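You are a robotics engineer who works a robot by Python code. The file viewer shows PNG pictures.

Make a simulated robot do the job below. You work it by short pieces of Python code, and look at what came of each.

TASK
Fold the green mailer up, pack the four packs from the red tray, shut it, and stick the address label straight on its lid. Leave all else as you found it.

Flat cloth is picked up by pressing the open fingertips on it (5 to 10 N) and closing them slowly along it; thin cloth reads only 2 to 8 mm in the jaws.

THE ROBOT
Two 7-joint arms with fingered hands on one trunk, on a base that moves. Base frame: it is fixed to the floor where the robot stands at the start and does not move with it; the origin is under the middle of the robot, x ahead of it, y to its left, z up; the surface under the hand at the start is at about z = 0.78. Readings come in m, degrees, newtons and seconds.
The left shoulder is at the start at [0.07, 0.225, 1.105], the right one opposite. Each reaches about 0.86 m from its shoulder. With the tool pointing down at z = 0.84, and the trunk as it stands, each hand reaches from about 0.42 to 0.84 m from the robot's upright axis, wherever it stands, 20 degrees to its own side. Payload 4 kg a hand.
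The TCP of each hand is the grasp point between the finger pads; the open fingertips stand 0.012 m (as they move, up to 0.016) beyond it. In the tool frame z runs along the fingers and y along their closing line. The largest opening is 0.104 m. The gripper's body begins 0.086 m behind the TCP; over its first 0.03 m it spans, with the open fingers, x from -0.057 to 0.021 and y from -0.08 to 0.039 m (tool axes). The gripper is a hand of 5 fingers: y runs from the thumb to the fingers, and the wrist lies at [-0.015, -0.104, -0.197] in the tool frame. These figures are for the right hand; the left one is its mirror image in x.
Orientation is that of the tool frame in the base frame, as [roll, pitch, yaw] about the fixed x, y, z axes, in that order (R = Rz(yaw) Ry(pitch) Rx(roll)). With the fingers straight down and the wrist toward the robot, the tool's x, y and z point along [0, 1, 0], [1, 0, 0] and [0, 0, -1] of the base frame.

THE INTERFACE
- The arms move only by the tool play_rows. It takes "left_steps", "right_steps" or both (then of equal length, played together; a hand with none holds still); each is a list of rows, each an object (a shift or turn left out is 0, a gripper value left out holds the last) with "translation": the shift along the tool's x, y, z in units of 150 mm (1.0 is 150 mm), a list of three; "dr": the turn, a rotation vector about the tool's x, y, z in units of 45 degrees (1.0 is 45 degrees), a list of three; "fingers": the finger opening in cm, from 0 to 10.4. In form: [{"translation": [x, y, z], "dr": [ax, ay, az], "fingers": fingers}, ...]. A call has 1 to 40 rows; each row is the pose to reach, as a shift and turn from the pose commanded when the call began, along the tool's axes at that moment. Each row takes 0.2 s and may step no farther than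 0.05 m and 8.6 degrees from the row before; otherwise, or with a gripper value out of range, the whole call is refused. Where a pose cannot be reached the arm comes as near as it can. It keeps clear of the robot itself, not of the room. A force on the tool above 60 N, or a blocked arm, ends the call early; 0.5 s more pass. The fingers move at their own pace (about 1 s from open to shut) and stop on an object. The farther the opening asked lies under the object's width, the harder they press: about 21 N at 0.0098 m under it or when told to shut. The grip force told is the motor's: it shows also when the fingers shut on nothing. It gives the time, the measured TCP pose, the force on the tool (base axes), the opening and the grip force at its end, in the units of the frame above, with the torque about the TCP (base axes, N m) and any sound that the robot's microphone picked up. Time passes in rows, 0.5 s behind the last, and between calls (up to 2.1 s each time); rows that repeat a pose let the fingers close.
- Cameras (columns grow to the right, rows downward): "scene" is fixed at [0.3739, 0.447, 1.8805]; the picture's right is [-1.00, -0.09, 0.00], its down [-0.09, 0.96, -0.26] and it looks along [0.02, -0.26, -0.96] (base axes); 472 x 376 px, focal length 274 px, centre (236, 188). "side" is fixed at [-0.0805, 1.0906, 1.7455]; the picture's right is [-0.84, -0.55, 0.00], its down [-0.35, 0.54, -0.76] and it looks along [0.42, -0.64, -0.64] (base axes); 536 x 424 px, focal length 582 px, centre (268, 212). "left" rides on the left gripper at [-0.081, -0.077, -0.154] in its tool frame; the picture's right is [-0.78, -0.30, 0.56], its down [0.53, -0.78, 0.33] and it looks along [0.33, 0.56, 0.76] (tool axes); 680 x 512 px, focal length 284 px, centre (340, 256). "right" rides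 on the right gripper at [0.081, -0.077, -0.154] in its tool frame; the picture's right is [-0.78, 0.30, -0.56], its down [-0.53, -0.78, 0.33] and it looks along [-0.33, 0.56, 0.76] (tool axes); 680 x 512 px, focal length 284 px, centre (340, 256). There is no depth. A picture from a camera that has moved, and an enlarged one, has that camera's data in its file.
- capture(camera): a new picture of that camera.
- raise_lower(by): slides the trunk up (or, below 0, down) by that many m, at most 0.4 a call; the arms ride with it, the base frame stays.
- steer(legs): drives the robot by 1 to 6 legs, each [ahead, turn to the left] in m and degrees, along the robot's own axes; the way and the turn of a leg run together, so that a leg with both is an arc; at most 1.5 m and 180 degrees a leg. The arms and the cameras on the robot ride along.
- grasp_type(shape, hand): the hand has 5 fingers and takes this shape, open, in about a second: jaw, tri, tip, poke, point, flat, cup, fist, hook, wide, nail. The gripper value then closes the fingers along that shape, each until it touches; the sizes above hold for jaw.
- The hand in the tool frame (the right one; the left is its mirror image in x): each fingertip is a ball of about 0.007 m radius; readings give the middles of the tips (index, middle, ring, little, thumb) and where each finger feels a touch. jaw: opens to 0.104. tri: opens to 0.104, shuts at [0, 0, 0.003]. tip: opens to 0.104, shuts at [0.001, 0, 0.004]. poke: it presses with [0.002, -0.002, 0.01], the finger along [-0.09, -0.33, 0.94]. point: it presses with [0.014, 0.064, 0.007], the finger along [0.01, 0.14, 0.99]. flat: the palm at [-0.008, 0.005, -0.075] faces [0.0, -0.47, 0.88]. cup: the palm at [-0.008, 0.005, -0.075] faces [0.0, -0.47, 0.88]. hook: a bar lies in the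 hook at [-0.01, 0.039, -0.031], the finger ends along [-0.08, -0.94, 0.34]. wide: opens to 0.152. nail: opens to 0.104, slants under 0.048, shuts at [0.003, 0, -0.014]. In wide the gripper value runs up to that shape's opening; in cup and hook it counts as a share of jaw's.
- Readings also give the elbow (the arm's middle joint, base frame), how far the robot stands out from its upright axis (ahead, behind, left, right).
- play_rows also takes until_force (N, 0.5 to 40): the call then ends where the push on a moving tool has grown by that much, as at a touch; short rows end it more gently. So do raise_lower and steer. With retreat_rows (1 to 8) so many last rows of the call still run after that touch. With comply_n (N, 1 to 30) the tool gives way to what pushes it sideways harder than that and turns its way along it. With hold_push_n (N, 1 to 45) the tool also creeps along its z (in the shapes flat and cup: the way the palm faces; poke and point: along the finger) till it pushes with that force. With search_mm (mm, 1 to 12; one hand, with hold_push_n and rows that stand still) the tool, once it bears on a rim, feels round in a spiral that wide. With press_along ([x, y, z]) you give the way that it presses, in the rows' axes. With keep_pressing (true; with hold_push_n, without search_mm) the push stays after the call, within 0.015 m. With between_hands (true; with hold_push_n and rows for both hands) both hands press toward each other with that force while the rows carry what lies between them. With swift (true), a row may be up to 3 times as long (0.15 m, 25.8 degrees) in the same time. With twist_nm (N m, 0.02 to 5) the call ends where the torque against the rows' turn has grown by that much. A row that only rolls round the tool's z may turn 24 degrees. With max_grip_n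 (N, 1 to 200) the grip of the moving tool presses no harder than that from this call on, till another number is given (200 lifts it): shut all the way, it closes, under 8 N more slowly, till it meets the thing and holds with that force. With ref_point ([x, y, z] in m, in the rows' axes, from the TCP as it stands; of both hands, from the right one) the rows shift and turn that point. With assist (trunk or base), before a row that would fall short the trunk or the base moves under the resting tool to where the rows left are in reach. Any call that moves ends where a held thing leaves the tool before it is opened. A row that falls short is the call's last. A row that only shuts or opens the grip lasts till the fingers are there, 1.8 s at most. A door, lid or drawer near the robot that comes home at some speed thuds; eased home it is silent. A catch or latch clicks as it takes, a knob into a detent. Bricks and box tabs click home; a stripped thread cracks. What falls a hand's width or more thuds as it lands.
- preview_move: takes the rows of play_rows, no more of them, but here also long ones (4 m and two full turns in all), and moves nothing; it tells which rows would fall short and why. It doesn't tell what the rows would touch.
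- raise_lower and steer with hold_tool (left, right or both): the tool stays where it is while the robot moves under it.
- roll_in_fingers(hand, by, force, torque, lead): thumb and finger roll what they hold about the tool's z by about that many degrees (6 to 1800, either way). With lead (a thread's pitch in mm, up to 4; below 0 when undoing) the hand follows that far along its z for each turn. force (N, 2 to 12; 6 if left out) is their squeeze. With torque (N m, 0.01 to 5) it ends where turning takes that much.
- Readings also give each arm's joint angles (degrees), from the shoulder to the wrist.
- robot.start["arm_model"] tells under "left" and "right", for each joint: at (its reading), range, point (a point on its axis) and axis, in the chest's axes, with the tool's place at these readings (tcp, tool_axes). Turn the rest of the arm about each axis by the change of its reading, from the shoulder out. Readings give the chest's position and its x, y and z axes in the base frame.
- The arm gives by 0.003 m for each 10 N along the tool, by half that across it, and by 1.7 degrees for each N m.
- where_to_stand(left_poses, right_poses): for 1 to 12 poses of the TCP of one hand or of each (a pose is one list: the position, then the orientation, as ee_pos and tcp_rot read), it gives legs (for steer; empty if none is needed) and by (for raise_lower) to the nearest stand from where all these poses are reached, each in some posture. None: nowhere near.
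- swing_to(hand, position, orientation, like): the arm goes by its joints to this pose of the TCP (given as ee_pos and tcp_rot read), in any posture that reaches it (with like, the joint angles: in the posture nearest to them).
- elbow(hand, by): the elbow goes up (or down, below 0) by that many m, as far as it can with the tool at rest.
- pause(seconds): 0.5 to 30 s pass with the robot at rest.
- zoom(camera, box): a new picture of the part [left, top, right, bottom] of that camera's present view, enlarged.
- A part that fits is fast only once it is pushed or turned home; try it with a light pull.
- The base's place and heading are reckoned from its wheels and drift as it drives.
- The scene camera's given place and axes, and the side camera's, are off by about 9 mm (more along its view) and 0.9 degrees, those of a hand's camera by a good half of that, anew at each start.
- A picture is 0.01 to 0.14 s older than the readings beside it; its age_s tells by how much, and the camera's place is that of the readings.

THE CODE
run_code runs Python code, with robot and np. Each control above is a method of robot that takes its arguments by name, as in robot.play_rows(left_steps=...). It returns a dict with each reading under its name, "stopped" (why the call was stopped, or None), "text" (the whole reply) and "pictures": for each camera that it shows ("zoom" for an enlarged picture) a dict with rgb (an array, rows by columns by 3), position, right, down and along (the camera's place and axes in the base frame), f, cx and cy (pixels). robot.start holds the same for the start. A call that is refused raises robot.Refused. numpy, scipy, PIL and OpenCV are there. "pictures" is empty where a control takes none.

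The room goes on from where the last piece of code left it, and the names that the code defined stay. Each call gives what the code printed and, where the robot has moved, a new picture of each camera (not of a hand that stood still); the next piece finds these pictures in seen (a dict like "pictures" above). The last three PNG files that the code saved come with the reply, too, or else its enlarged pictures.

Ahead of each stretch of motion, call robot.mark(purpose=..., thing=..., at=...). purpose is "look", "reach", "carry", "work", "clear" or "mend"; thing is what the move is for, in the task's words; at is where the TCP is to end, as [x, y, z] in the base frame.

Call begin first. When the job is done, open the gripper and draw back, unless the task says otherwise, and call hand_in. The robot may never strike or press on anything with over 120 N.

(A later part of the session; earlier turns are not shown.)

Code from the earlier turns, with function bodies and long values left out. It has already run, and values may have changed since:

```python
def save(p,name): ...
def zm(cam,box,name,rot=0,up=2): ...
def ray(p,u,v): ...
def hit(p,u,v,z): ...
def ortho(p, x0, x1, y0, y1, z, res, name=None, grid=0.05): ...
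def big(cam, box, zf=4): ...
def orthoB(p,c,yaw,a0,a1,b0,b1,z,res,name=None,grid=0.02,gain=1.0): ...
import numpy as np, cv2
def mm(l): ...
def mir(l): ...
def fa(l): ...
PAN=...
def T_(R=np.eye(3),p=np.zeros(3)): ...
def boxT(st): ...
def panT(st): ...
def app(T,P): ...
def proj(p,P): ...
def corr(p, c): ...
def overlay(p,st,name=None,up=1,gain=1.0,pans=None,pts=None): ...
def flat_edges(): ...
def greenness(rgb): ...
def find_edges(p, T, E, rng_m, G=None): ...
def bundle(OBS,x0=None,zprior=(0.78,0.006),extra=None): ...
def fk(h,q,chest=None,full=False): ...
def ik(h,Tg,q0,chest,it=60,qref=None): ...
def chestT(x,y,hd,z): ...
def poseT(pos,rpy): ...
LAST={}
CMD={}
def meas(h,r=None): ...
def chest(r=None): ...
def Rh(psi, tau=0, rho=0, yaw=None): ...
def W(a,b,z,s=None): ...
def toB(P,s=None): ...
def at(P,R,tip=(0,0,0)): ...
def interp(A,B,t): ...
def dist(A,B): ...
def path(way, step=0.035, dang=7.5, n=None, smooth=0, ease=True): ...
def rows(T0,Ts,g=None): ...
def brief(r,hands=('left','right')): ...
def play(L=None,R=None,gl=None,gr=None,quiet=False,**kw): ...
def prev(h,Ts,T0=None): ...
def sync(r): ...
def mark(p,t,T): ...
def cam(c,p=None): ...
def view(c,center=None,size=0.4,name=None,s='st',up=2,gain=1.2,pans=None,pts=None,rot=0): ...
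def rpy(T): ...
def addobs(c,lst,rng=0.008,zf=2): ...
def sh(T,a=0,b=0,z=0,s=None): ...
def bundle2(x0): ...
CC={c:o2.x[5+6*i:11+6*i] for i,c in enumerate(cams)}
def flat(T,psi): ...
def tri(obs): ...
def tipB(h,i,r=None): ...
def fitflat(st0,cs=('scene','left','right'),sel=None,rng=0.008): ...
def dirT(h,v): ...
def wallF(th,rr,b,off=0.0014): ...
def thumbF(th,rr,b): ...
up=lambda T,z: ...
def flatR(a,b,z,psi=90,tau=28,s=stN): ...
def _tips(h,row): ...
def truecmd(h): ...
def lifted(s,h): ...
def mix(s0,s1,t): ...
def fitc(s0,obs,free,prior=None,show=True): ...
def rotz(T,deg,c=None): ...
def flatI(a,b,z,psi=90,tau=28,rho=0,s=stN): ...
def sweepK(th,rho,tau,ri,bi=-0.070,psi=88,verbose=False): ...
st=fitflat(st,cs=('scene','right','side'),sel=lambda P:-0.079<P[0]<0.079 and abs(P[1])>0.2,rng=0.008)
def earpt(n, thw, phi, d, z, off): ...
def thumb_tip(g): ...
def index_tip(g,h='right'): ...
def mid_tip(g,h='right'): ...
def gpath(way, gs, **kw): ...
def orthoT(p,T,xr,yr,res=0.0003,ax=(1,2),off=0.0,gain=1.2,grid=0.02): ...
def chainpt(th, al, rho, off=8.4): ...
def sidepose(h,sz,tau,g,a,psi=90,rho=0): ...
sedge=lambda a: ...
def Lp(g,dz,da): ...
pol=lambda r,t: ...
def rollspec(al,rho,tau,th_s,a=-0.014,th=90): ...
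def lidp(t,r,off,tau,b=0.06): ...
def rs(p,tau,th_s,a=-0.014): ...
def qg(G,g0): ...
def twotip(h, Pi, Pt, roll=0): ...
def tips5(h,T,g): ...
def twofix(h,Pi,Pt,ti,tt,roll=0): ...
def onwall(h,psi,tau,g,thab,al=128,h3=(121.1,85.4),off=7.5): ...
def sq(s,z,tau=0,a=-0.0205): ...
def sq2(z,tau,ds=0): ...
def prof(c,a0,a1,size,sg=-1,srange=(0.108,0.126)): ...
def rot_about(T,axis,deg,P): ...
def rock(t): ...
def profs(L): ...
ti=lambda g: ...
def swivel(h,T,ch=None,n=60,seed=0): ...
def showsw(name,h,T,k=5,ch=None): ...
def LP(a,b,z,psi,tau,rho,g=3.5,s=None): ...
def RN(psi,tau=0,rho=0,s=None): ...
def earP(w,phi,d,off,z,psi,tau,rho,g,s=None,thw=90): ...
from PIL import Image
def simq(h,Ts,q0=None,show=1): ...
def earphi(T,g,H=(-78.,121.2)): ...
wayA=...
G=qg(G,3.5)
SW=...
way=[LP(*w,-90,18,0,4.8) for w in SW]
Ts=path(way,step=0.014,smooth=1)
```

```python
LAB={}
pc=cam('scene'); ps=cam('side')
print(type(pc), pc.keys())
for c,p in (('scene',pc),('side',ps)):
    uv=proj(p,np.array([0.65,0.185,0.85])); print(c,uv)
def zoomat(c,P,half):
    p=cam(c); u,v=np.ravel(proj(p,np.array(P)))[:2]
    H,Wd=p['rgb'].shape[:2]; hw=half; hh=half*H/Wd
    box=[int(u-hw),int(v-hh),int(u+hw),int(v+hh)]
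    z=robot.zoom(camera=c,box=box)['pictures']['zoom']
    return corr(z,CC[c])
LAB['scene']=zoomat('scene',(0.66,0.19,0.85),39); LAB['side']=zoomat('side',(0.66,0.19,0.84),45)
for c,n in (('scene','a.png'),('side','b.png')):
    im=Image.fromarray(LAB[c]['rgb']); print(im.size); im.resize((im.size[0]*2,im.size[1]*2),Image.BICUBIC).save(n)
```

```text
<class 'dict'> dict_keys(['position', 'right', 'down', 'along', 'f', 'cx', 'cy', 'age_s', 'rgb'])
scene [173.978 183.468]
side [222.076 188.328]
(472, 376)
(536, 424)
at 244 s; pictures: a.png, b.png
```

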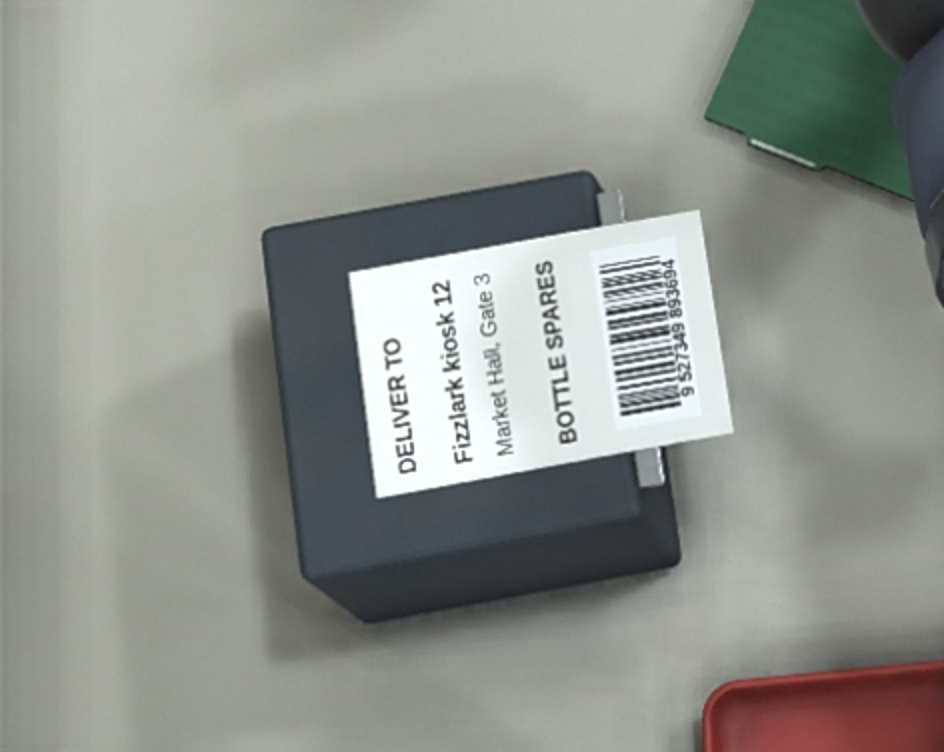

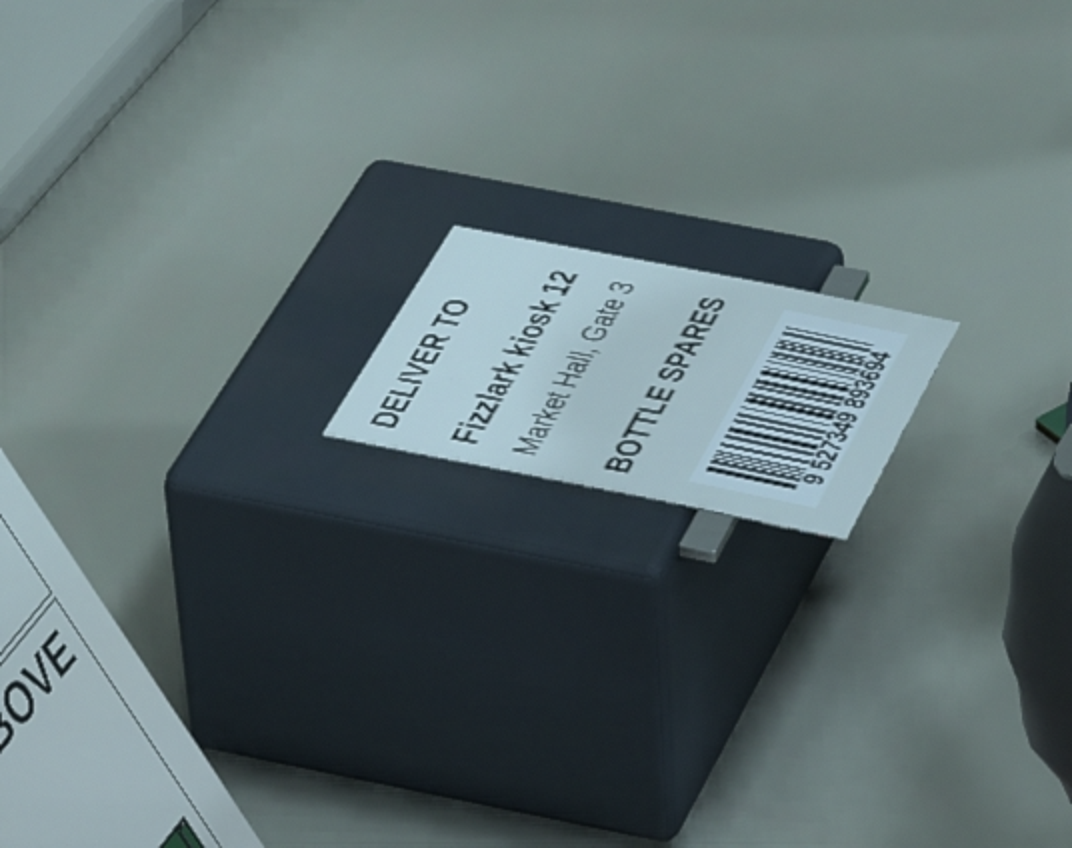

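```python
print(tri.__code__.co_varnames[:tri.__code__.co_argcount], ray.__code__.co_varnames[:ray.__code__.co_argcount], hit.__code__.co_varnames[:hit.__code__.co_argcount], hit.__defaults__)
def rayp(p,u,v):
    d=np.array(p['along'])+np.array(p['right'])*(u-p['cx'])/p['f']+np.array(p['down'])*(v-p['cy'])/p['f']
    return np.array(p['position'],float),d/np.linalg.norm(d)
def tri2(obs):
    A=np.zeros((3,3));b=np.zeros(3)
    for p,u,v in obs:
        o,d=rayp(p,u,v); M=np.eye(3)-np.outer(d,d); A+=M;b+=M@o
    P=np.linalg.solve(A,b)
    e=[np.linalg.norm(np.cross(P-rayp(p,u,v)[0],rayp(p,u,v)[1])) for p,u,v in obs]
    return P,np.round(np.array(e)*1000,1)
def hitz(p,u,v,z):
    o,d=rayp(p,u,v); return o+d*(z-o[2])/d[2]
sc=[(349,272),(699,210),(733,433),(376,498)]; sd=[(455,226),(960,323),(847,539),(323,435)]
LC=[]
for a_,b_ in zip(sc,sd):
    P,e=tri2([(LAB['scene'],a_[0]/2,a_[1]/2),(LAB['side'],b_[0]/2,b_[1]/2)]); LC.append(P); print(np.round(P,4),e, toB(P))
LC=np.array(LC)
for i in range(4):
    d=LC[(i+1)%4]-LC[i]; print(np.linalg.norm(d),np.degrees(np.arctan2(d[1],d[0])))
for a_,b_ in [((621,190),(869,270)),((664,485),(717,556)),((680,566),(675,838)),((365,621),(190,744))]:
    P,e=tri2([(LAB['scene'],a_[0]/2,a_[1]/2),(LAB['side'],b_[0]/2,b_[1]/2)]); print(np.round(P,4),e,toB(P))
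# guide board corners
for a_,b_ in [((123.5,217),(139,144)),((189,222),(209,248))]:
    P,e=tri2([(pc,*a_),(ps,*b_)]); print('board',np.round(P,3),e,toB(P))
```

```text
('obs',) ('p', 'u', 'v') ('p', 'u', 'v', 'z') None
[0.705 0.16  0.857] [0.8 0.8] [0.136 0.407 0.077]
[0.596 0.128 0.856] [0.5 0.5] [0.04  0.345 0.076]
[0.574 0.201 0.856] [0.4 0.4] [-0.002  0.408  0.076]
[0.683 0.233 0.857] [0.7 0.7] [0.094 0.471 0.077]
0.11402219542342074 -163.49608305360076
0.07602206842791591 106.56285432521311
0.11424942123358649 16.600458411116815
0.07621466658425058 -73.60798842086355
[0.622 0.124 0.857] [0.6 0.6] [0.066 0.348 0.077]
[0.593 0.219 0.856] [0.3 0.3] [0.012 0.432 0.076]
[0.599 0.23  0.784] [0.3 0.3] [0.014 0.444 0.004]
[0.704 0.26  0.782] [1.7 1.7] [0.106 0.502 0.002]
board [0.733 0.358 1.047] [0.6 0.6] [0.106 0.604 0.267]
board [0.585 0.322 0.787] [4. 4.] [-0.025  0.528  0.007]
at 244 s; pictures: none, as the robot has not moved
```

```python
aW=W(1,0,0)-W(0,0,0); bW=W(0,1,0)-W(0,0,0)
RPRESS=truecmd('right'); Rm=meas('right')
print('cmd',toB(RPRESS[:3,3])*1000,'meas',toB(Rm[:3,3])*1000, toB(CMD['right'][:3,3])*1000)
piv=W(0,-0.124,0)
def rtilt(rel,roll,lift):
    T=rot_about(Rm,aW,rel,Rm[:3,3]+0.003*Rm[:3,2])
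    T=rot_about(T,aW,roll,piv)
    return up(T,lift)
wayR=[RPRESS,rtilt(2,0,0.001),rtilt(14,0,0.003),rtilt(14,20,0.005)]
for T in wayR: print(np.round(toB(T[:3,3])*1000,1), np.array(tips5('right',T,0.8))[[0,2,4]].tolist())
print(prev('right',wayR[1:]))
simq('right',path(wayR),q0=LAST['r']['right_joint angles'],show=0)[-1]
wayL=[CMD['left'],LP(-60,135,50,-90,19,0,4.8),LP(-56,220,76,-83,32,0,6.5),LP(-42,320,98,-72,47,0,8)]
TL,GL=gpath(wayL,[4.8,4.8,6.5,8],smooth=1)
for T,g in zip(TL,GL): print(round(g,1),np.array(tips5('left',T,g))[[0,3,4]].round().tolist())
print(prev('left',TL))
qs=simq('left',TL,q0=LAST['r']['left_joint angles'],show=0); print(np.round(qs[-1]))
qs=simq('right',path(wayR),q0=LAST['r']['right_joint angles'],show=0); print(np.round(qs[-1]))
```

```text
cmd [ -31.393 -121.476   -7.792] meas [ -33.309 -118.314   13.5  ] [ -33.732 -118.648   13.8  ]
[ -31.4 -121.5   -7.8] [[-39, -111, -12], [-5, -108, -11], [-31, -134, -10]]
[ -33.3 -118.4   14.5] [[-41, -108, 11], [-7, -105, 12], [-33, -130, 12]]
[ -33.3 -119.    16.5] [[-41, -108, 15], [-7, -105, 17], [-33, -130, 11]]
[ -33.3 -123.9   19.3] [[-41, -113, 22], [-7, -111, 25], [-33, -133, 11]]
every row is in reach
right fingertips at the last pose, as now bent (base frame): [[0.391, -0.296, 0.78], [0.406, -0.3, 0.78], [0.422, -0.304, 0.781], [0.438, -0.304, 0.795], [0.391, -0.312, 0.77]]
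4.8 [[-60, 97, 47], [-11, 100, 64], [-53, 157, 28]]
4.8 [[-60, 127, 50], [-11, 131, 67], [-54, 187, 30]]
5.2 [[-59, 156, 56], [-11, 162, 73], [-55, 218, 32]]
5.8 [[-58, 184, 65], [-10, 193, 81], [-56, 249, 33]]
6.3 [[-56, 212, 73], [-8, 225, 89], [-57, 280, 34]]
6.8 [[-53, 242, 81], [-6, 258, 96], [-58, 310, 33]]
7.3 [[-49, 272, 88], [-3, 292, 102], [-57, 340, 32]]
7.7 [[-45, 303, 94], [-1, 326, 108], [-57, 369, 30]]
8.0 [[-42, 320, 98], [1, 346, 111], [-57, 384, 29]]
every row is in reach
left fingertips at the last pose, as now bent (base frame): [[0.51, 0.138, 0.866], [0.527, 0.139, 0.866], [0.543, 0.141, 0.87], [0.558, 0.149, 0.88], [0.516, 0.182, 0.821]]
[  -3.   64.  -22.   79.  162.  -68. -117.]
[ 29.  26. -25.  66. 101. -91. -92.]
at 244 s; pictures: scene, side
```

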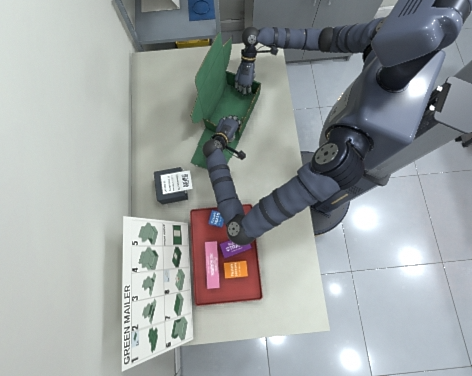

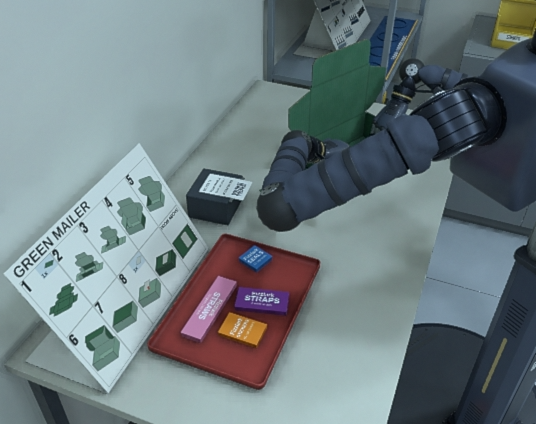

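```python
CMD['right']=RPRESS
nL=len(TL)
TR=[RPRESS]*(nL-5)+[interp(RPRESS,wayR[1],0.55),wayR[1]]+[interp(wayR[1],wayR[2],t) for t in (0.33,0.67,1)]+[rtilt(14,x,0.003+0.002*x/20) for x in (2.5,6.5,10.5,14.5,18,20)]
GLq=qg(GL,4.8)
mark('reach','left side wall of the green mailer (box tipped up to get under it)',TL[-1])
r=play(L=TL,R=TR,gl=GLq)
st.update(eFL=86,roll=0)
print(r['left_elbow'],r['right_elbow'])
view('scene',center=W(0,0.08,0.08),size=0.7,name='a.png')
```

```text
t=248.4 stopped=None
 l B=[-46.9 355.2  67.1] F_B=[1.  0.6 0.4] gap=0.0788 gf=0.1 q=[-7, 60, -12, 79, 154, -69, -113] err=0.8mm 0.2deg
 r B=[ -33.9 -124.9   18.1] F_B=[0.  0.3 0.3] gap=0.0069 gf=20.8 q=[28, 26, -24, 68, 101, -91, -91] err=1.7mm 0.4deg
  | right_touch: [[0.0085, 0.007, 0.0033], [-0.0102, 0.0052, 0.0019], [-0.0256, 0.0028, -0.0024], -, [0.0018, -0.0034, 0.0033]]
  | left joints allow a turn about the tool's z of: [100.0, -100.0]
  | right joints allow a turn about the tool's z of: [170.0, -90.0]
  | stops so far: 1, the hardest at 61 N
[0.2516, 0.4475, 1.0372] [0.0762, -0.4199, 0.9482]
at 248 s; pictures: scene, right, left, side, a.png
```

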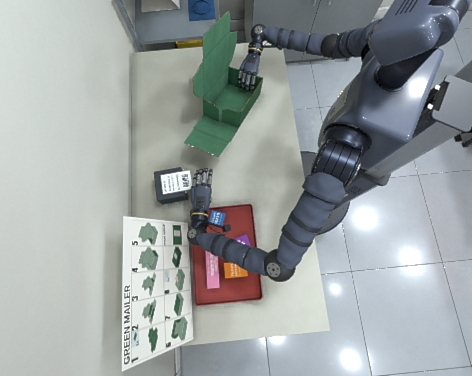

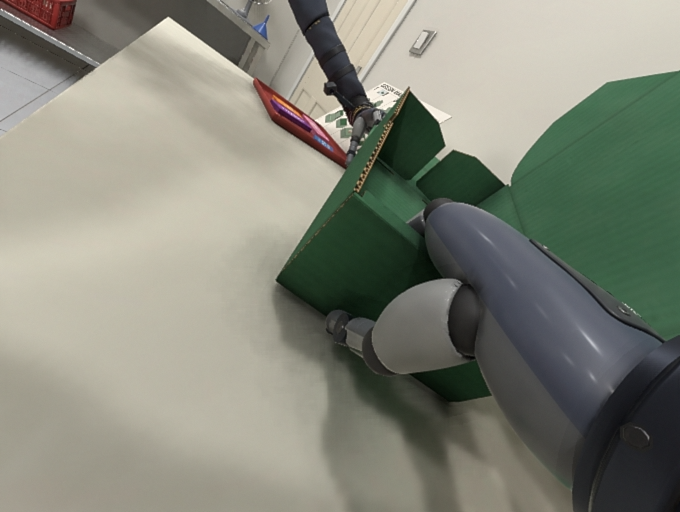

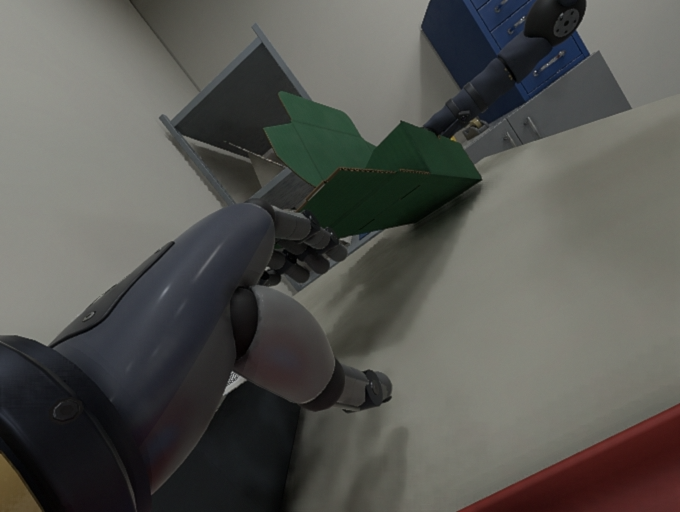

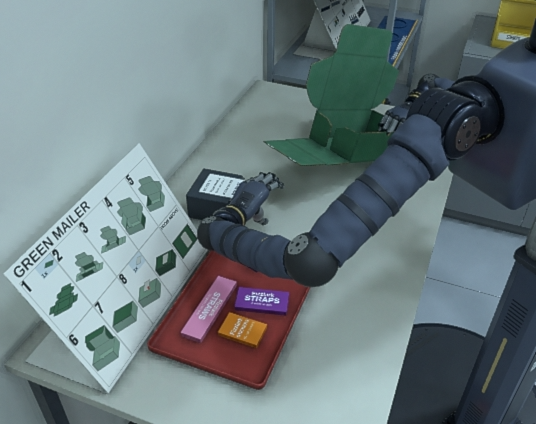

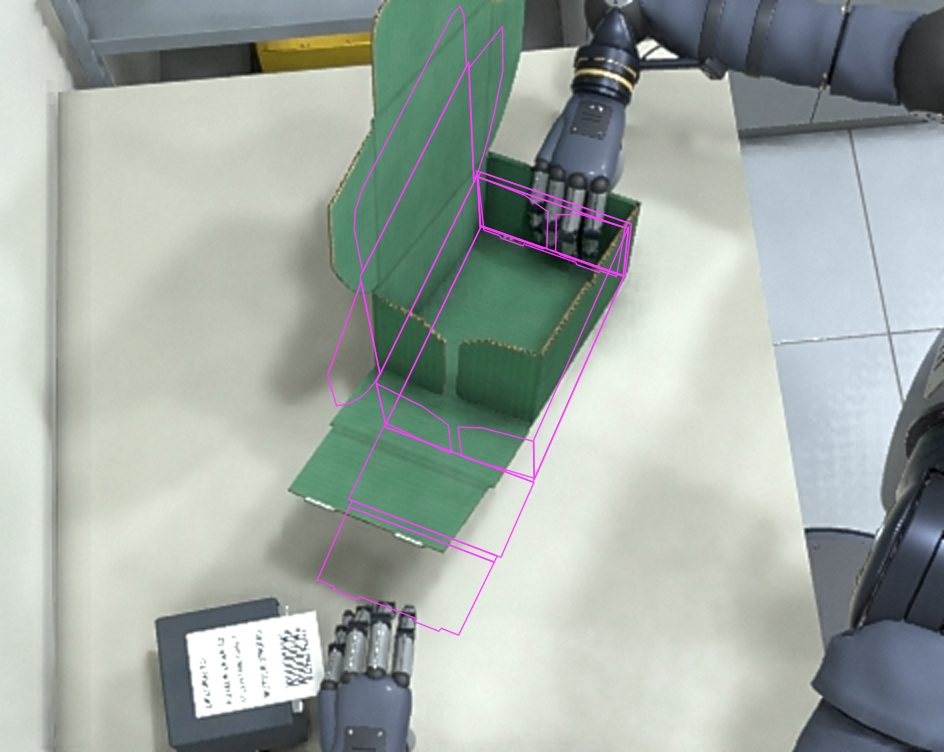

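```python
Z1=zoomat('scene',W(0,0.18,0.11),39); Z2=zoomat('side',W(0,0.18,0.11),55)
for z,n in ((Z1,'a.png'),(Z2,'b.png')):
    im=Image.fromarray(z['rgb']); im.resize((im.size[0]*2,im.size[1]*2),Image.BICUBIC).save(n)
```

```text
at 248 s; pictures: a.png, b.png
```

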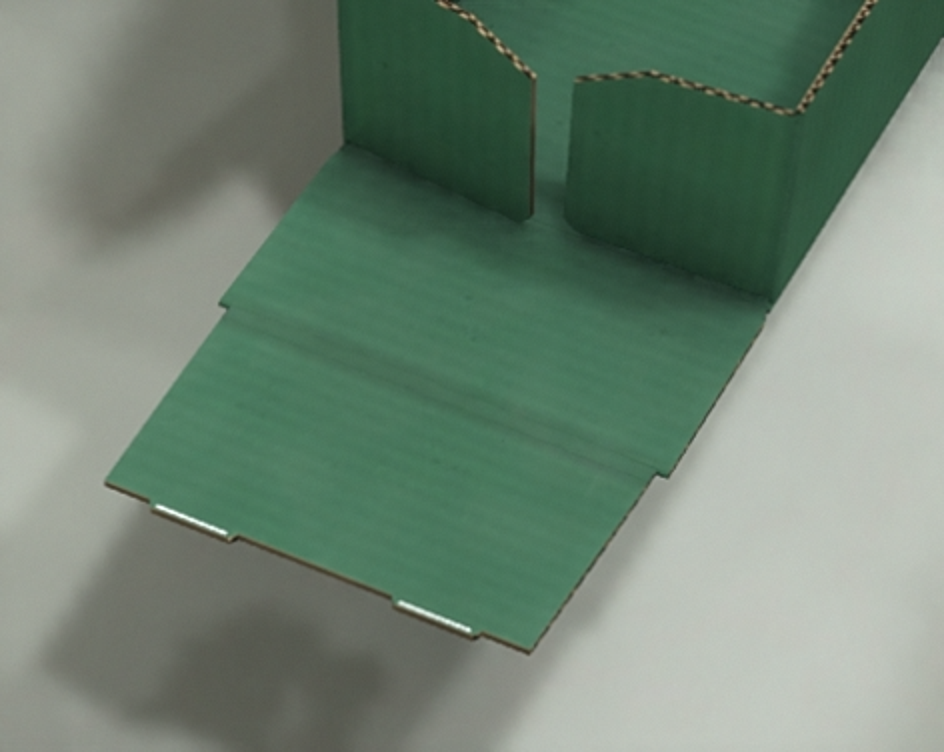

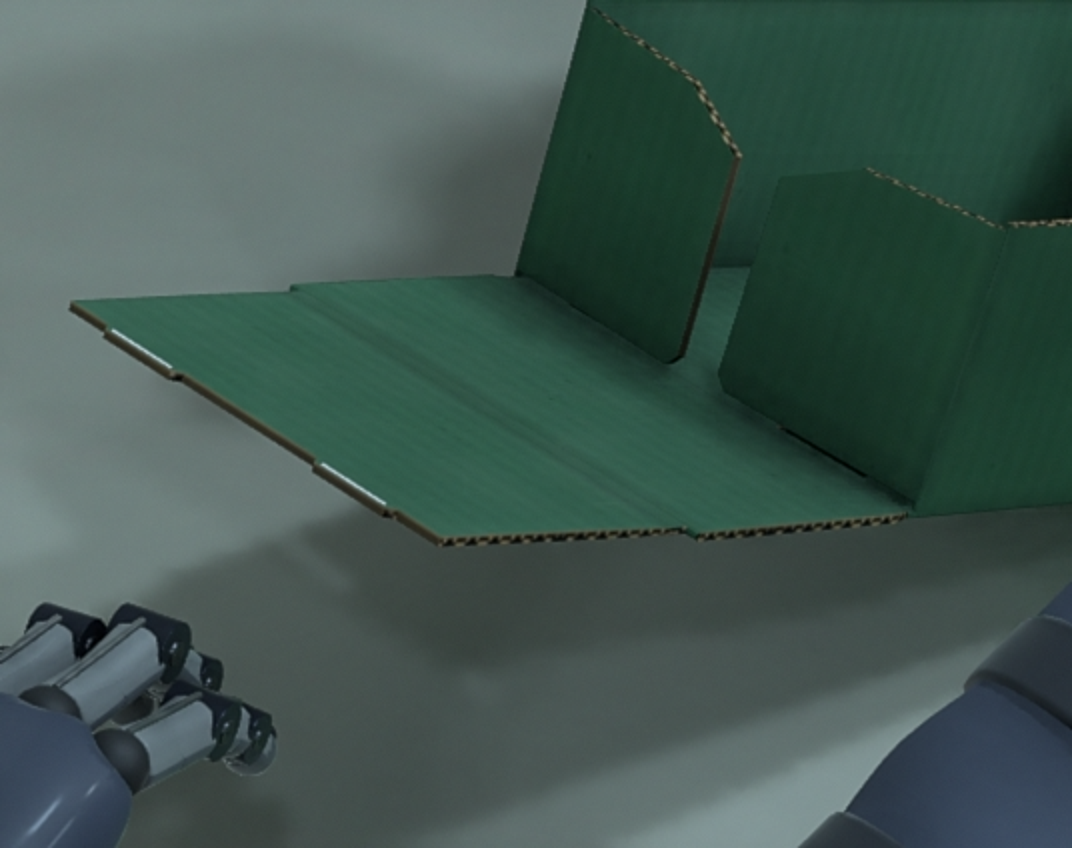

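```python
def tz(a_,b_,A=None,B=None,nm=''):
    A=Z1 if A is None else A; B=Z2 if B is None else B
    P,e=tri2([(A,a_[0]/2,a_[1]/2),(B,b_[0]/2,b_[1]/2)]); print(nm,np.round(toB(P)*1000,1),e); return P
pts={}
for nm,a_,b_ in [('tipK',(106,484),(72,304)),('tipF',(530,651),(441,540)),('oK',(220,304),(291,288)),('oF',(668,475),(697,536)),('hF',(770,303),(914,512)),('hK',(343,143),(517,272)),('topF',(797,113),(1003,227)),('eFtip',(576,81),(778,178)),('eKtip',(534,77),(738,155)),('eFch',(654,73),(868,170))]:
    pts[nm]=tz(a_,b_,nm=nm)
print(np.array(tips5('left',CMD['left'],8)).tolist())
```

```text
tipK [ 85.2 271.3 145.3] [0.2 0.2]
tipF [-59.8 274.3 149.9] [0.1 0.1]
oK [ 89.6 189.1 113.9] [0.3 0.3]
oF [-70.1 192.4 119.2] [0.2 0.2]
hF [-71.9 110.1  90.4] [0. 0.]
hK [ 85.3 107.   87.1] [0.4 0.4]
topF [-70.2  84.7 168.6] [0.6 0.6]
eFtip [  3.5  90.8 150.9] [0.7 0.7]
eKtip [ 15.   95.8 154.5] [0. 0.]
eFch [-22.1  85.1 163.1] [0.1 0.1]
[[-42, 320, 98], [-26, 325, 98], [-11, 333, 102], [1, 346, 111], [-57, 384, 29]]
at 248 s; pictures: none, as the robot has not moved
```

```python
def handpts(h,T,g):
    sx=1 if h=='left' else -1; G=g*10
    L=[((0,-G/2-8,2),7),((0,-G/2-17,-16),10),((3,-45,-62),23),((15,-25,-110),30),((15,-60,-145),36),((15,-104,-197),46),((46,14,-75),13),((-81,-77,-154),22),((43,G/2+7,-15),8)]
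    return [(T[:3,:3]@(np.array([sx*p[0],p[1],p[2]])/1000)+T[:3,3],r/1000) for p,r in L]
LCEN=LC.mean(0); lu=(LC[0]-LC[1]+LC[3]-LC[2]); lu[2]=0; lu/=np.linalg.norm(lu); lv=np.cross([0,0,1],lu)
def dbox(P,c,u,v,hs):
    d=P-c; l=np.abs(np.array([d@u,d@v,d[2]]))-np.array(hs); return np.linalg.norm(np.maximum(l,0))
def clr(h,T,g):
    o=[]
    for P,r in handpts(h,T,g):
        dl=dbox(P,LCEN,lu,lv,(0.057,0.038,0.001))-r
        dd=dbox(P,LCEN+lu*0.034-[0,0,0.038],lu,lv,(0.066,0.06,0.038))-r
        A_=np.array([0.585,0.322,0.787]);B_=np.array([0.733,0.358,1.047]); t=np.clip((P-A_)@(B_-A_)/((B_-A_)@(B_-A_)),0,1)
        db=np.linalg.norm(P-A_-t*(B_-A_))-r
        o.append((dl,dd,db,P[2]-r-0.78))
    return np.round(np.array(o).min(0)*1000).astype(int).tolist()
def arcL(th,r,a,psi,tau,g,h=(124.1,1.4)):
    t=np.radians(th); return LP(a,h[0]+r*np.cos(t)+8.4*np.sin(t),h[1]+r*np.sin(t)-8.4*np.cos(t),psi,tau,0,g)
print(chainpt(90,3,64))
TL=[LP(-39,305,98,-73,47,0,8),LP(-33,280,98,-76,47,0,8),LP(-28,255,100,-79,47,0,8),LP(-25,243,106,-81,47,0,8)]
TL+=[LP(-24,240,110,-82,47,0,8),LP(-23,238,112,-83,47,0,8),LP(-22,236,113,-84,47,0,8),LP(-21,234,114,-85,47,0,8),LP(-20,231,115,-86,47,0,8),LP(-20,228,116,-87,47,0,8),LP(-20,224,117,-88,47,0,8),arcL(55,152,-20,-89,47,8),arcL(60,153,-20,-90,47,8),arcL(66,154,-20,-90,47,8),arcL(72,154,-20,-90,47,8),arcL(77,154,-20,-90,47,8),arcL(80,154,-20,-90,47,8)]
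RDOWN=Rm.copy(); RDOWN[:3,3]+=Rm[:3,2]*0.015
TR=[CMD['right']]*4+[rtilt(12,18,0.005),rtilt(9,15,0.0045),rtilt(6,11,0.004),rtilt(3,7,0.003),rtilt(1,3.5,0.002),rtilt(0,0.5,0.0),interp(Rm,RDOWN,0.5),RDOWN]
for T in TL: print(np.array(tips5('left',T,8))[[0,4]].tolist(),clr('left',T,8))
print(prev('left',TL))
qs=simq('left',TL,q0=LAST['r']['left_joint angles'],show=0); print(np.round(qs[-1]))
```

```text
[128.956 157.15 ]
[[-39, 305, 98], [-52, 369, 29]] [39, 50, 67, 23]
[[-33, 280, 98], [-43, 345, 29]] [30, 45, 52, 23]
[[-28, 255, 100], [-35, 320, 31]] [30, 32, 47, 25]
[[-25, 243, 106], [-29, 309, 37]] [27, 32, 48, 31]
[[-24, 240, 110], [-27, 306, 41]] [28, 33, 49, 35]
[[-23, 238, 112], [-25, 304, 43]] [27, 33, 48, 37]
[[-22, 236, 113], [-23, 302, 44]] [27, 33, 47, 38]
[[-21, 234, 114], [-21, 300, 45]] [26, 33, 46, 39]
[[-20, 231, 115], [-19, 297, 46]] [26, 33, 47, 40]
[[-20, 228, 116], [-17, 294, 47]] [26, 33, 48, 41]
[[-20, 224, 117], [-16, 290, 48]] [27, 30, 50, 42]
[[-20, 218, 121], [-15, 284, 52]] [31, 31, 56, 46]
[[-20, 208, 130], [-14, 273, 61]] [40, 36, 67, 55]
[[-20, 195, 139], [-14, 260, 70]] [46, 43, 83, 64]
[[-20, 180, 145], [-14, 245, 76]] [50, 50, 99, 70]
[[-20, 167, 150], [-14, 232, 81]] [53, 55, 112, 74]
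[[-20, 159, 152], [-14, 225, 83]] [55, 58, 120, 76]
every row is in reach
left fingertips at the last pose, as now bent (base frame): [[0.486, -0.033, 0.931], [0.502, -0.037, 0.931], [0.519, -0.039, 0.934], [0.535, -0.035, 0.945], [0.51, 0.027, 0.864]]
[ 20.  50. -31.  86. 139. -68. -94.]
at 248 s; pictures: scene, side
```

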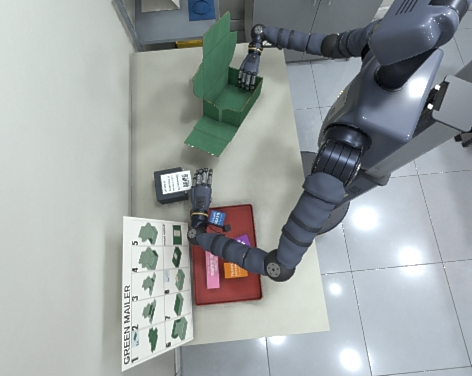

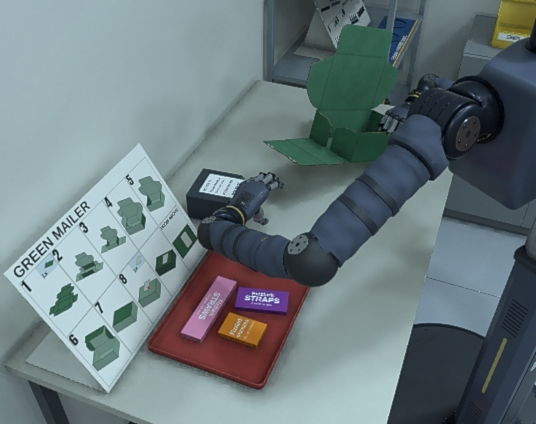

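```python
mark('work','raise the left side wall of the green mailer',TL[-1])
r=play(L=TL,R=TR)
view('scene',center=W(0,0.04,0.06),size=0.55,name='a.png')
```

```text
!! off right 0.015120980306581764 0.7372383549619935
t=253.0 stopped=None
 l B=[-14.5 193.6 120.1] F_B=[-0.3  1.3  0.4] gap=0.0796 gf=0.1 q=[18, 46, -25, 86, 134, -71, -92] err=0.7mm 0.3deg
 r B=[ -31.9 -115.5   13. ] F_B=[-1.9 -1.1 26.6] gap=0.0080 gf=21.4 q=[34, 27, -39, 84, 74, -88, -65] err=0.0mm 0.0deg
  | left_touch: [[-0.0099, 0.0504, 0.0112], -, -, -, -]
  | right_touch: [[0.0061, 0.0069, 0.0054], [-0.0109, 0.0034, 0.0025], [-0.0263, 0.0009, 0.0003], -, [0.001, -0.005, 0.0025]]
  | left joints allow a turn about the tool's z of: [110.0, -60.0]
  | right joints allow a turn about the tool's z of: [160.0, -130.0]
  | stops so far: 1, the hardest at 61 N
at 253 s; pictures: scene, right, left, side, a.png
```

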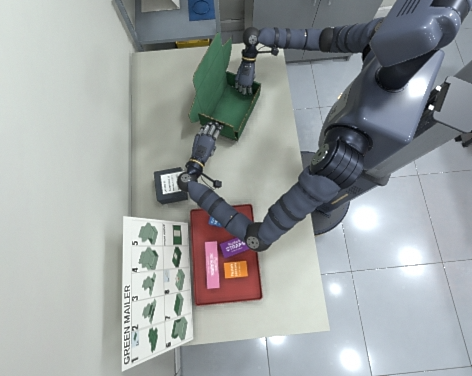

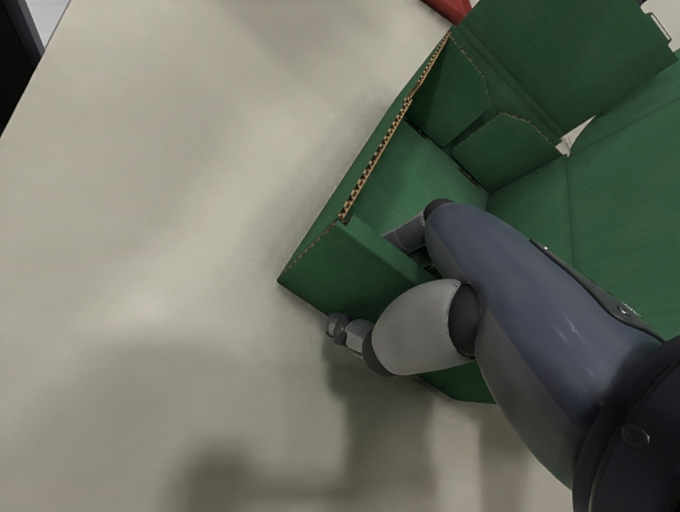

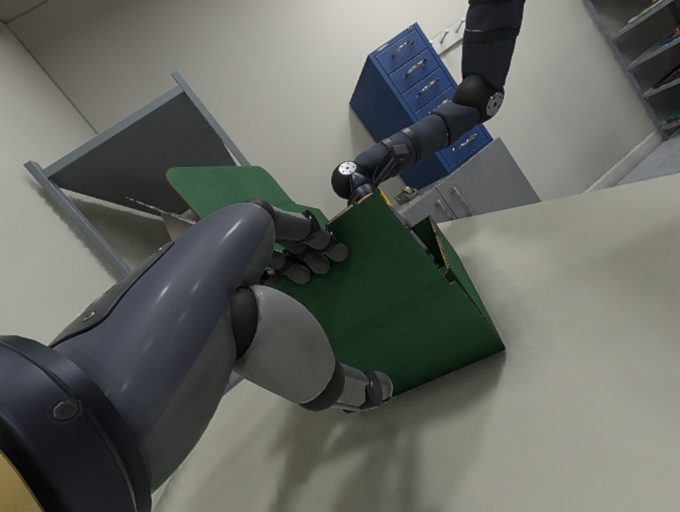

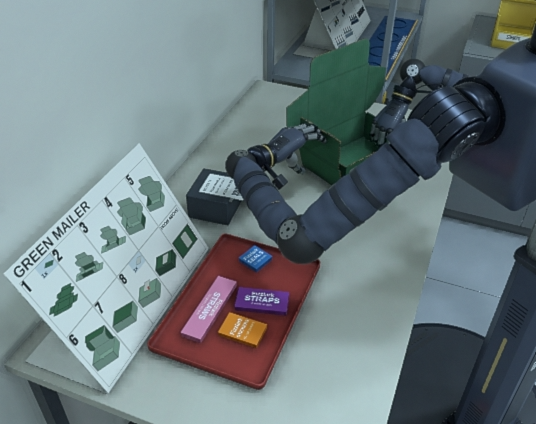

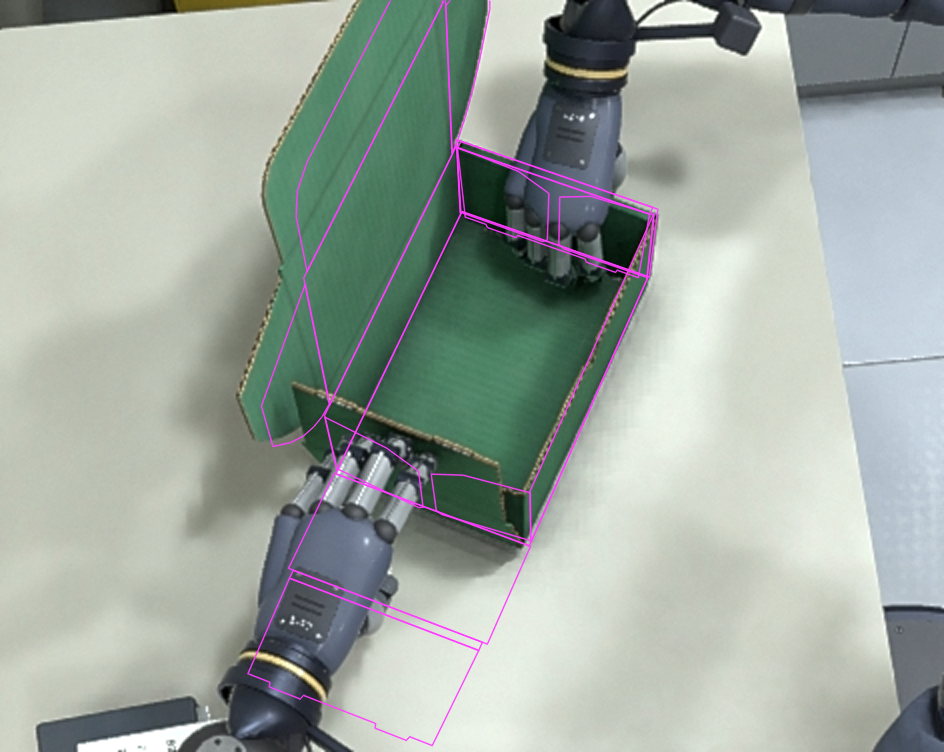

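```python
CMD['right']=truecmd('right'); print(toB(CMD['right'][:3,3]))
Z1=zoomat('scene',W(0,0.09,0.06),39)
Z3=zoomat('scene',W(0,-0.09,0.05),39)
zr=robot.zoom(camera='right',box=[380,0,680,226])['pictures']['zoom']
print(CC.keys())
ZR=corr(zr,CC['right']) if 'right' in CC else zr
for z,n in ((Z1,'a.png'),(Z3,'b.png'),(ZR,'c.png')):
    im=Image.fromarray(z['rgb']); im.resize((im.size[0]*2,im.size[1]*2),Image.BICUBIC).save(n)
for k,v in PAN.items(): print(k,v)
```

```text
p.float64(-124.13969697807481)), (np.float64(-79.44940606596788), np.float64(124.13969697807481))], None, None)
F ('base', [(np.float64(-79.44940606596788), np.float64(121.16034425060101)), (np.float64(-162.37472364732184), np.float64(121.16034425060101)), (np.float64(-162.37472364732184), np.float64(10.924293334070583)), (np.float64(-162.37472364732184), np.float64(-10.924293334070583)), (np.float64(-162.37472364732184), np.float64(-121.16034425060101)), (np.float64(-79.44940606596788), np.float64(-121.16034425060101))], (np.float64(-79.44940606596788), np.float64(0.0)), (-1, 0))
K ('base', [(np.float64(79.44940606596788), np.float64(121.16034425060101)), (np.float64(162.37472364732184), np.float64(121.16034425060101)), (np.float64(162.37472364732184), np.float64(-121.16034425060101)), (np.float64(79.44940606596788), np.float64(-121.16034425060101))], (np.float64(79.44940606596788), np.float64(0.0)), (1, 0))
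lid ('K', [(np.float64(162.37472364732184), np.float64(112.22228606817963)), (np.float64(316.8045066880469), np.float64(112.22228606817963)), (np.float64(316.8045066880469), np.float64(-112.22228606817963)), (np.float64(162.37472364732184), np.float64(-112.22228606817963))], (np.float64(162.37472364732184), np.float64(0.0)), (1, 0))
T ('lid', [(np.float64(316.8045066880469), np.float64(107.25669818905664)), (np.float64(371.4259733583998), np.float64(107.25669818905664)), (np.float64(386.8192957836811), np.float64(100.80143394619674)), (np.float64(393.274560026541), np.float64(85.40811152091547)), (np.float64(393.274560026541), np.float64(-85.40811152091547)), (np.float64(386.8192957836811), np.float64(-100.80143394619674)), (np.float64(371.4259733583998), np.float64(-107.25669818905664)), (np.float64(316.8045066880469), np.float64(-107.25669818905664))], (np.float64(316.8045066880469), np.float64(0.0)), (1, 0))
eFL ('F', [(np.float64(-82.42875879344167), np.float64(121.16034425060101)), (np.float64(-159.89192970776037), np.float64(121.16034425060101)), (np.float64(-156.91257698028656), np.float64(170.81622304183094)), (np.float64(-144.0020484945668), np.float64(195.6441624374459)), (np.float64(-86.40122909674007), np.float64(195.6441624374459)), (np.float64(-82.42875879344167), np.float64(191.67169213414752))], (np.float64(0.0), np.float64(121.16034425060101)), (0, 1))
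eKL ('K', [(np.float64(82.42875879344167), np.float64(121.16034425060101)), (np.float64(159.89192970776037), np.float64(121.16034425060101)), (np.float64(156.91257698028656), np.float64(170.81622304183094)), (np.float64(144.0020484945668), np.float64(195.6441624374459)), (np.float64(86.40122909674007), np.float64(195.6441624374459)), (np.float64(82.42875879344167), np.float64(191.67169213414752))], (np.float64(0.0), np.float64(121.16034425060101)), (0, 1))
dL ('lid', [(np.float64(309.8526836572747), np.float64(112.22228606817963)), (np.float64(283.0385091100106), np.float64(186.7061042550245)), (np.float64(230.40327759130685), np.float64(186.7061042550245)), (np.float64(201.60286789239348), np.float64(166.84375273853254)), (np.float64(183.72675152755073), np.float64(150.95387152533897)), (np.float64(172.80245819348013), np.float64(137.0502254637946)), (np.float64(165.85063516270793), np.float64(124.13969697807481)), (np.float64(163.86440001105876), np.float64(112.22228606817963))], (np.float64(0.0), np.float64(112.22228606817963)), (0, 1))
oL ('base', [(np.float64(80.44252364179248), np.float64(124.13969697807481)), (np.float64(80.44252364179248), np.float64(208.55469092316568)), (np.float64(-80.44252364179248), np.float64(208.55469092316568)), (np.float64(-80.44252364179248), np.float64(124.13969697807481))], (np.float64(0.0), np.float64(124.13969697807481)), (0, 1))
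sL ('oL', [(np.float64(76.47005333849408), np.float64(208.55469092316568)), (np.float64(76.47005333849408), np.float64(215.50651395393788)), (np.float64(-76.47005333849408), np.float64(215.50651395393788)), (np.float64(-76.47005333849408), np.float64(208.55469092316568))], (np.float64(0.0), np.float64(208.55469092316568)), (0, 1))
iL ('sL', [(np.float64(76.47005333849408), np.float64(215.50651395393788)), (np.float64(73.49070061102029), np.float64(295.9490375957304)), (np.float64(55.614584246177515), np.float64(295.9490375957304)), (np.float64(54.621466670352916), np.float64(299.42494911111646)), (np.float64(29.793527274737954), np.float64(299.42494911111646)), (np.float64(28.800409698913356), np.float64(295.9490375957304)), (np.float64(-28.800409698913356), np.float64(295.9490375957304)), (np.float64(-29.793527274737954), np.float64(299.42494911111646)), (np.float64(-54.621466670352916), np.float64(299.42494911111646)), (np.float64(-55.614584246177515), np.float64(295.9490375957304)), (np.float64(-73.49070061102029), np.float64(295.9490375957304)), (np.float64(-76.47005333849408), np.float64(215.50651395393788))], (np.float64(0.0), np.float64(215.50651395393788)), (0, 1))
eFR ('F', [(np.float64(-82.42875879344167), np.float64(-121.16034425060101)), (np.float64(-159.89192970776037), np.float64(-121.16034425060101)), (np.float64(-156.91257698028656), np.float64(-170.81622304183094)), (np.float64(-144.0020484945668), np.float64(-195.6441624374459)), (np.float64(-86.40122909674007), np.float64(-195.6441624374459)), (np.float64(-82.42875879344167), np.float64(-191.67169213414752))], (np.float64(0.0), np.float64(-121.16034425060101)), (0, -1))
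eKR ('K', [(np.float64(82.42875879344167), np.float64(-121.16034425060101)), (np.float64(159.89192970776037), np.float64(-121.16034425060101)), (np.float64(156.91257698028656), np.float64(-170.81622304183094)), (np.float64(144.0020484945668), np.float64(-195.6441624374459)), (np.float64(86.40122909674007), np.float64(-195.6441624374459)), (np.float64(82.42875879344167), np.float64(-191.67169213414752))], (np.float64(0.0), np.float64(-121.16034425060101)), (0, -1))
dR ('lid', [(np.float64(309.8526836572747), np.float64(-112.22228606817963)), (np.float64(283.0385091100106), np.float64(-186.7061042550245)), (np.float64(230.40327759130685), np.float64(-186.7061042550245)), (np.float64(201.60286789239348), np.float64(-166.84375273853254)), (np.float64(183.72675152755073), np.float64(-150.95387152533897)), (np.float64(172.80245819348013), np.float64(-137.0502254637946)), (np.float64(165.85063516270793), np.float64(-124.13969697807481)), (np.float64(163.86440001105876), np.float64(-112.22228606817963))], (np.float64(0.0), np.float64(-112.22228606817963)), (0, -1))
oR ('base', [(np.float64(80.44252364179248), np.float64(-124.13969697807481)), (np.float64(80.44252364179248), np.float64(-208.55469092316568)), (np.float64(-80.44252364179248), np.float64(-208.55469092316568)), (np.float64(-80.44252364179248), np.float64(-124.13969697807481))], (np.float64(0.0), np.float64(-124.13969697807481)), (0, -1))
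sR ('oR', [(np.float64(76.47005333849408), np.float64(-208.55469092316568)), (np.float64(76.47005333849408), np.float64(-215.50651395393788)), (np.float64(-76.47005333849408), np.float64(-215.50651395393788)), (np.float64(-76.47005333849408), np.float64(-208.55469092316568))], (np.float64(0.0), np.float64(-208.55469092316568)), (0, -1))
iR ('sR', [(np.float64(76.47005333849408), np.float64(-215.50651395393788)), (np.float64(73.49070061102029), np.float64(-295.9490375957304)), (np.float64(55.614584246177515), np.float64(-295.9490375957304)), (np.float64(54.621466670352916), np.float64(-299.42494911111646)), (np.float64(29.793527274737954), np.float64(-299.42494911111646)), (np.float64(28.800409698913356), np.float64(-295.9490375957304)), (np.float64(-28.800409698913356), np.float64(-295.9490375957304)), (np.float64(-29.793527274737954), np.float64(-299.42494911111646)), (np.float64(-54.621466670352916), np.float64(-299.42494911111646)), (np.float64(-55.614584246177515), np.float64(-295.9490375957304)), (np.float64(-73.49070061102029), np.float64(-295.9490375957304)), (np.float64(-76.47005333849408), np.float64(-215.50651395393788))], (np.float64(0.0), np.float64(-215.50651395393788)), (0, -1))
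at 253 s; pictures: scene, side, a.png, b.png, c.png
```

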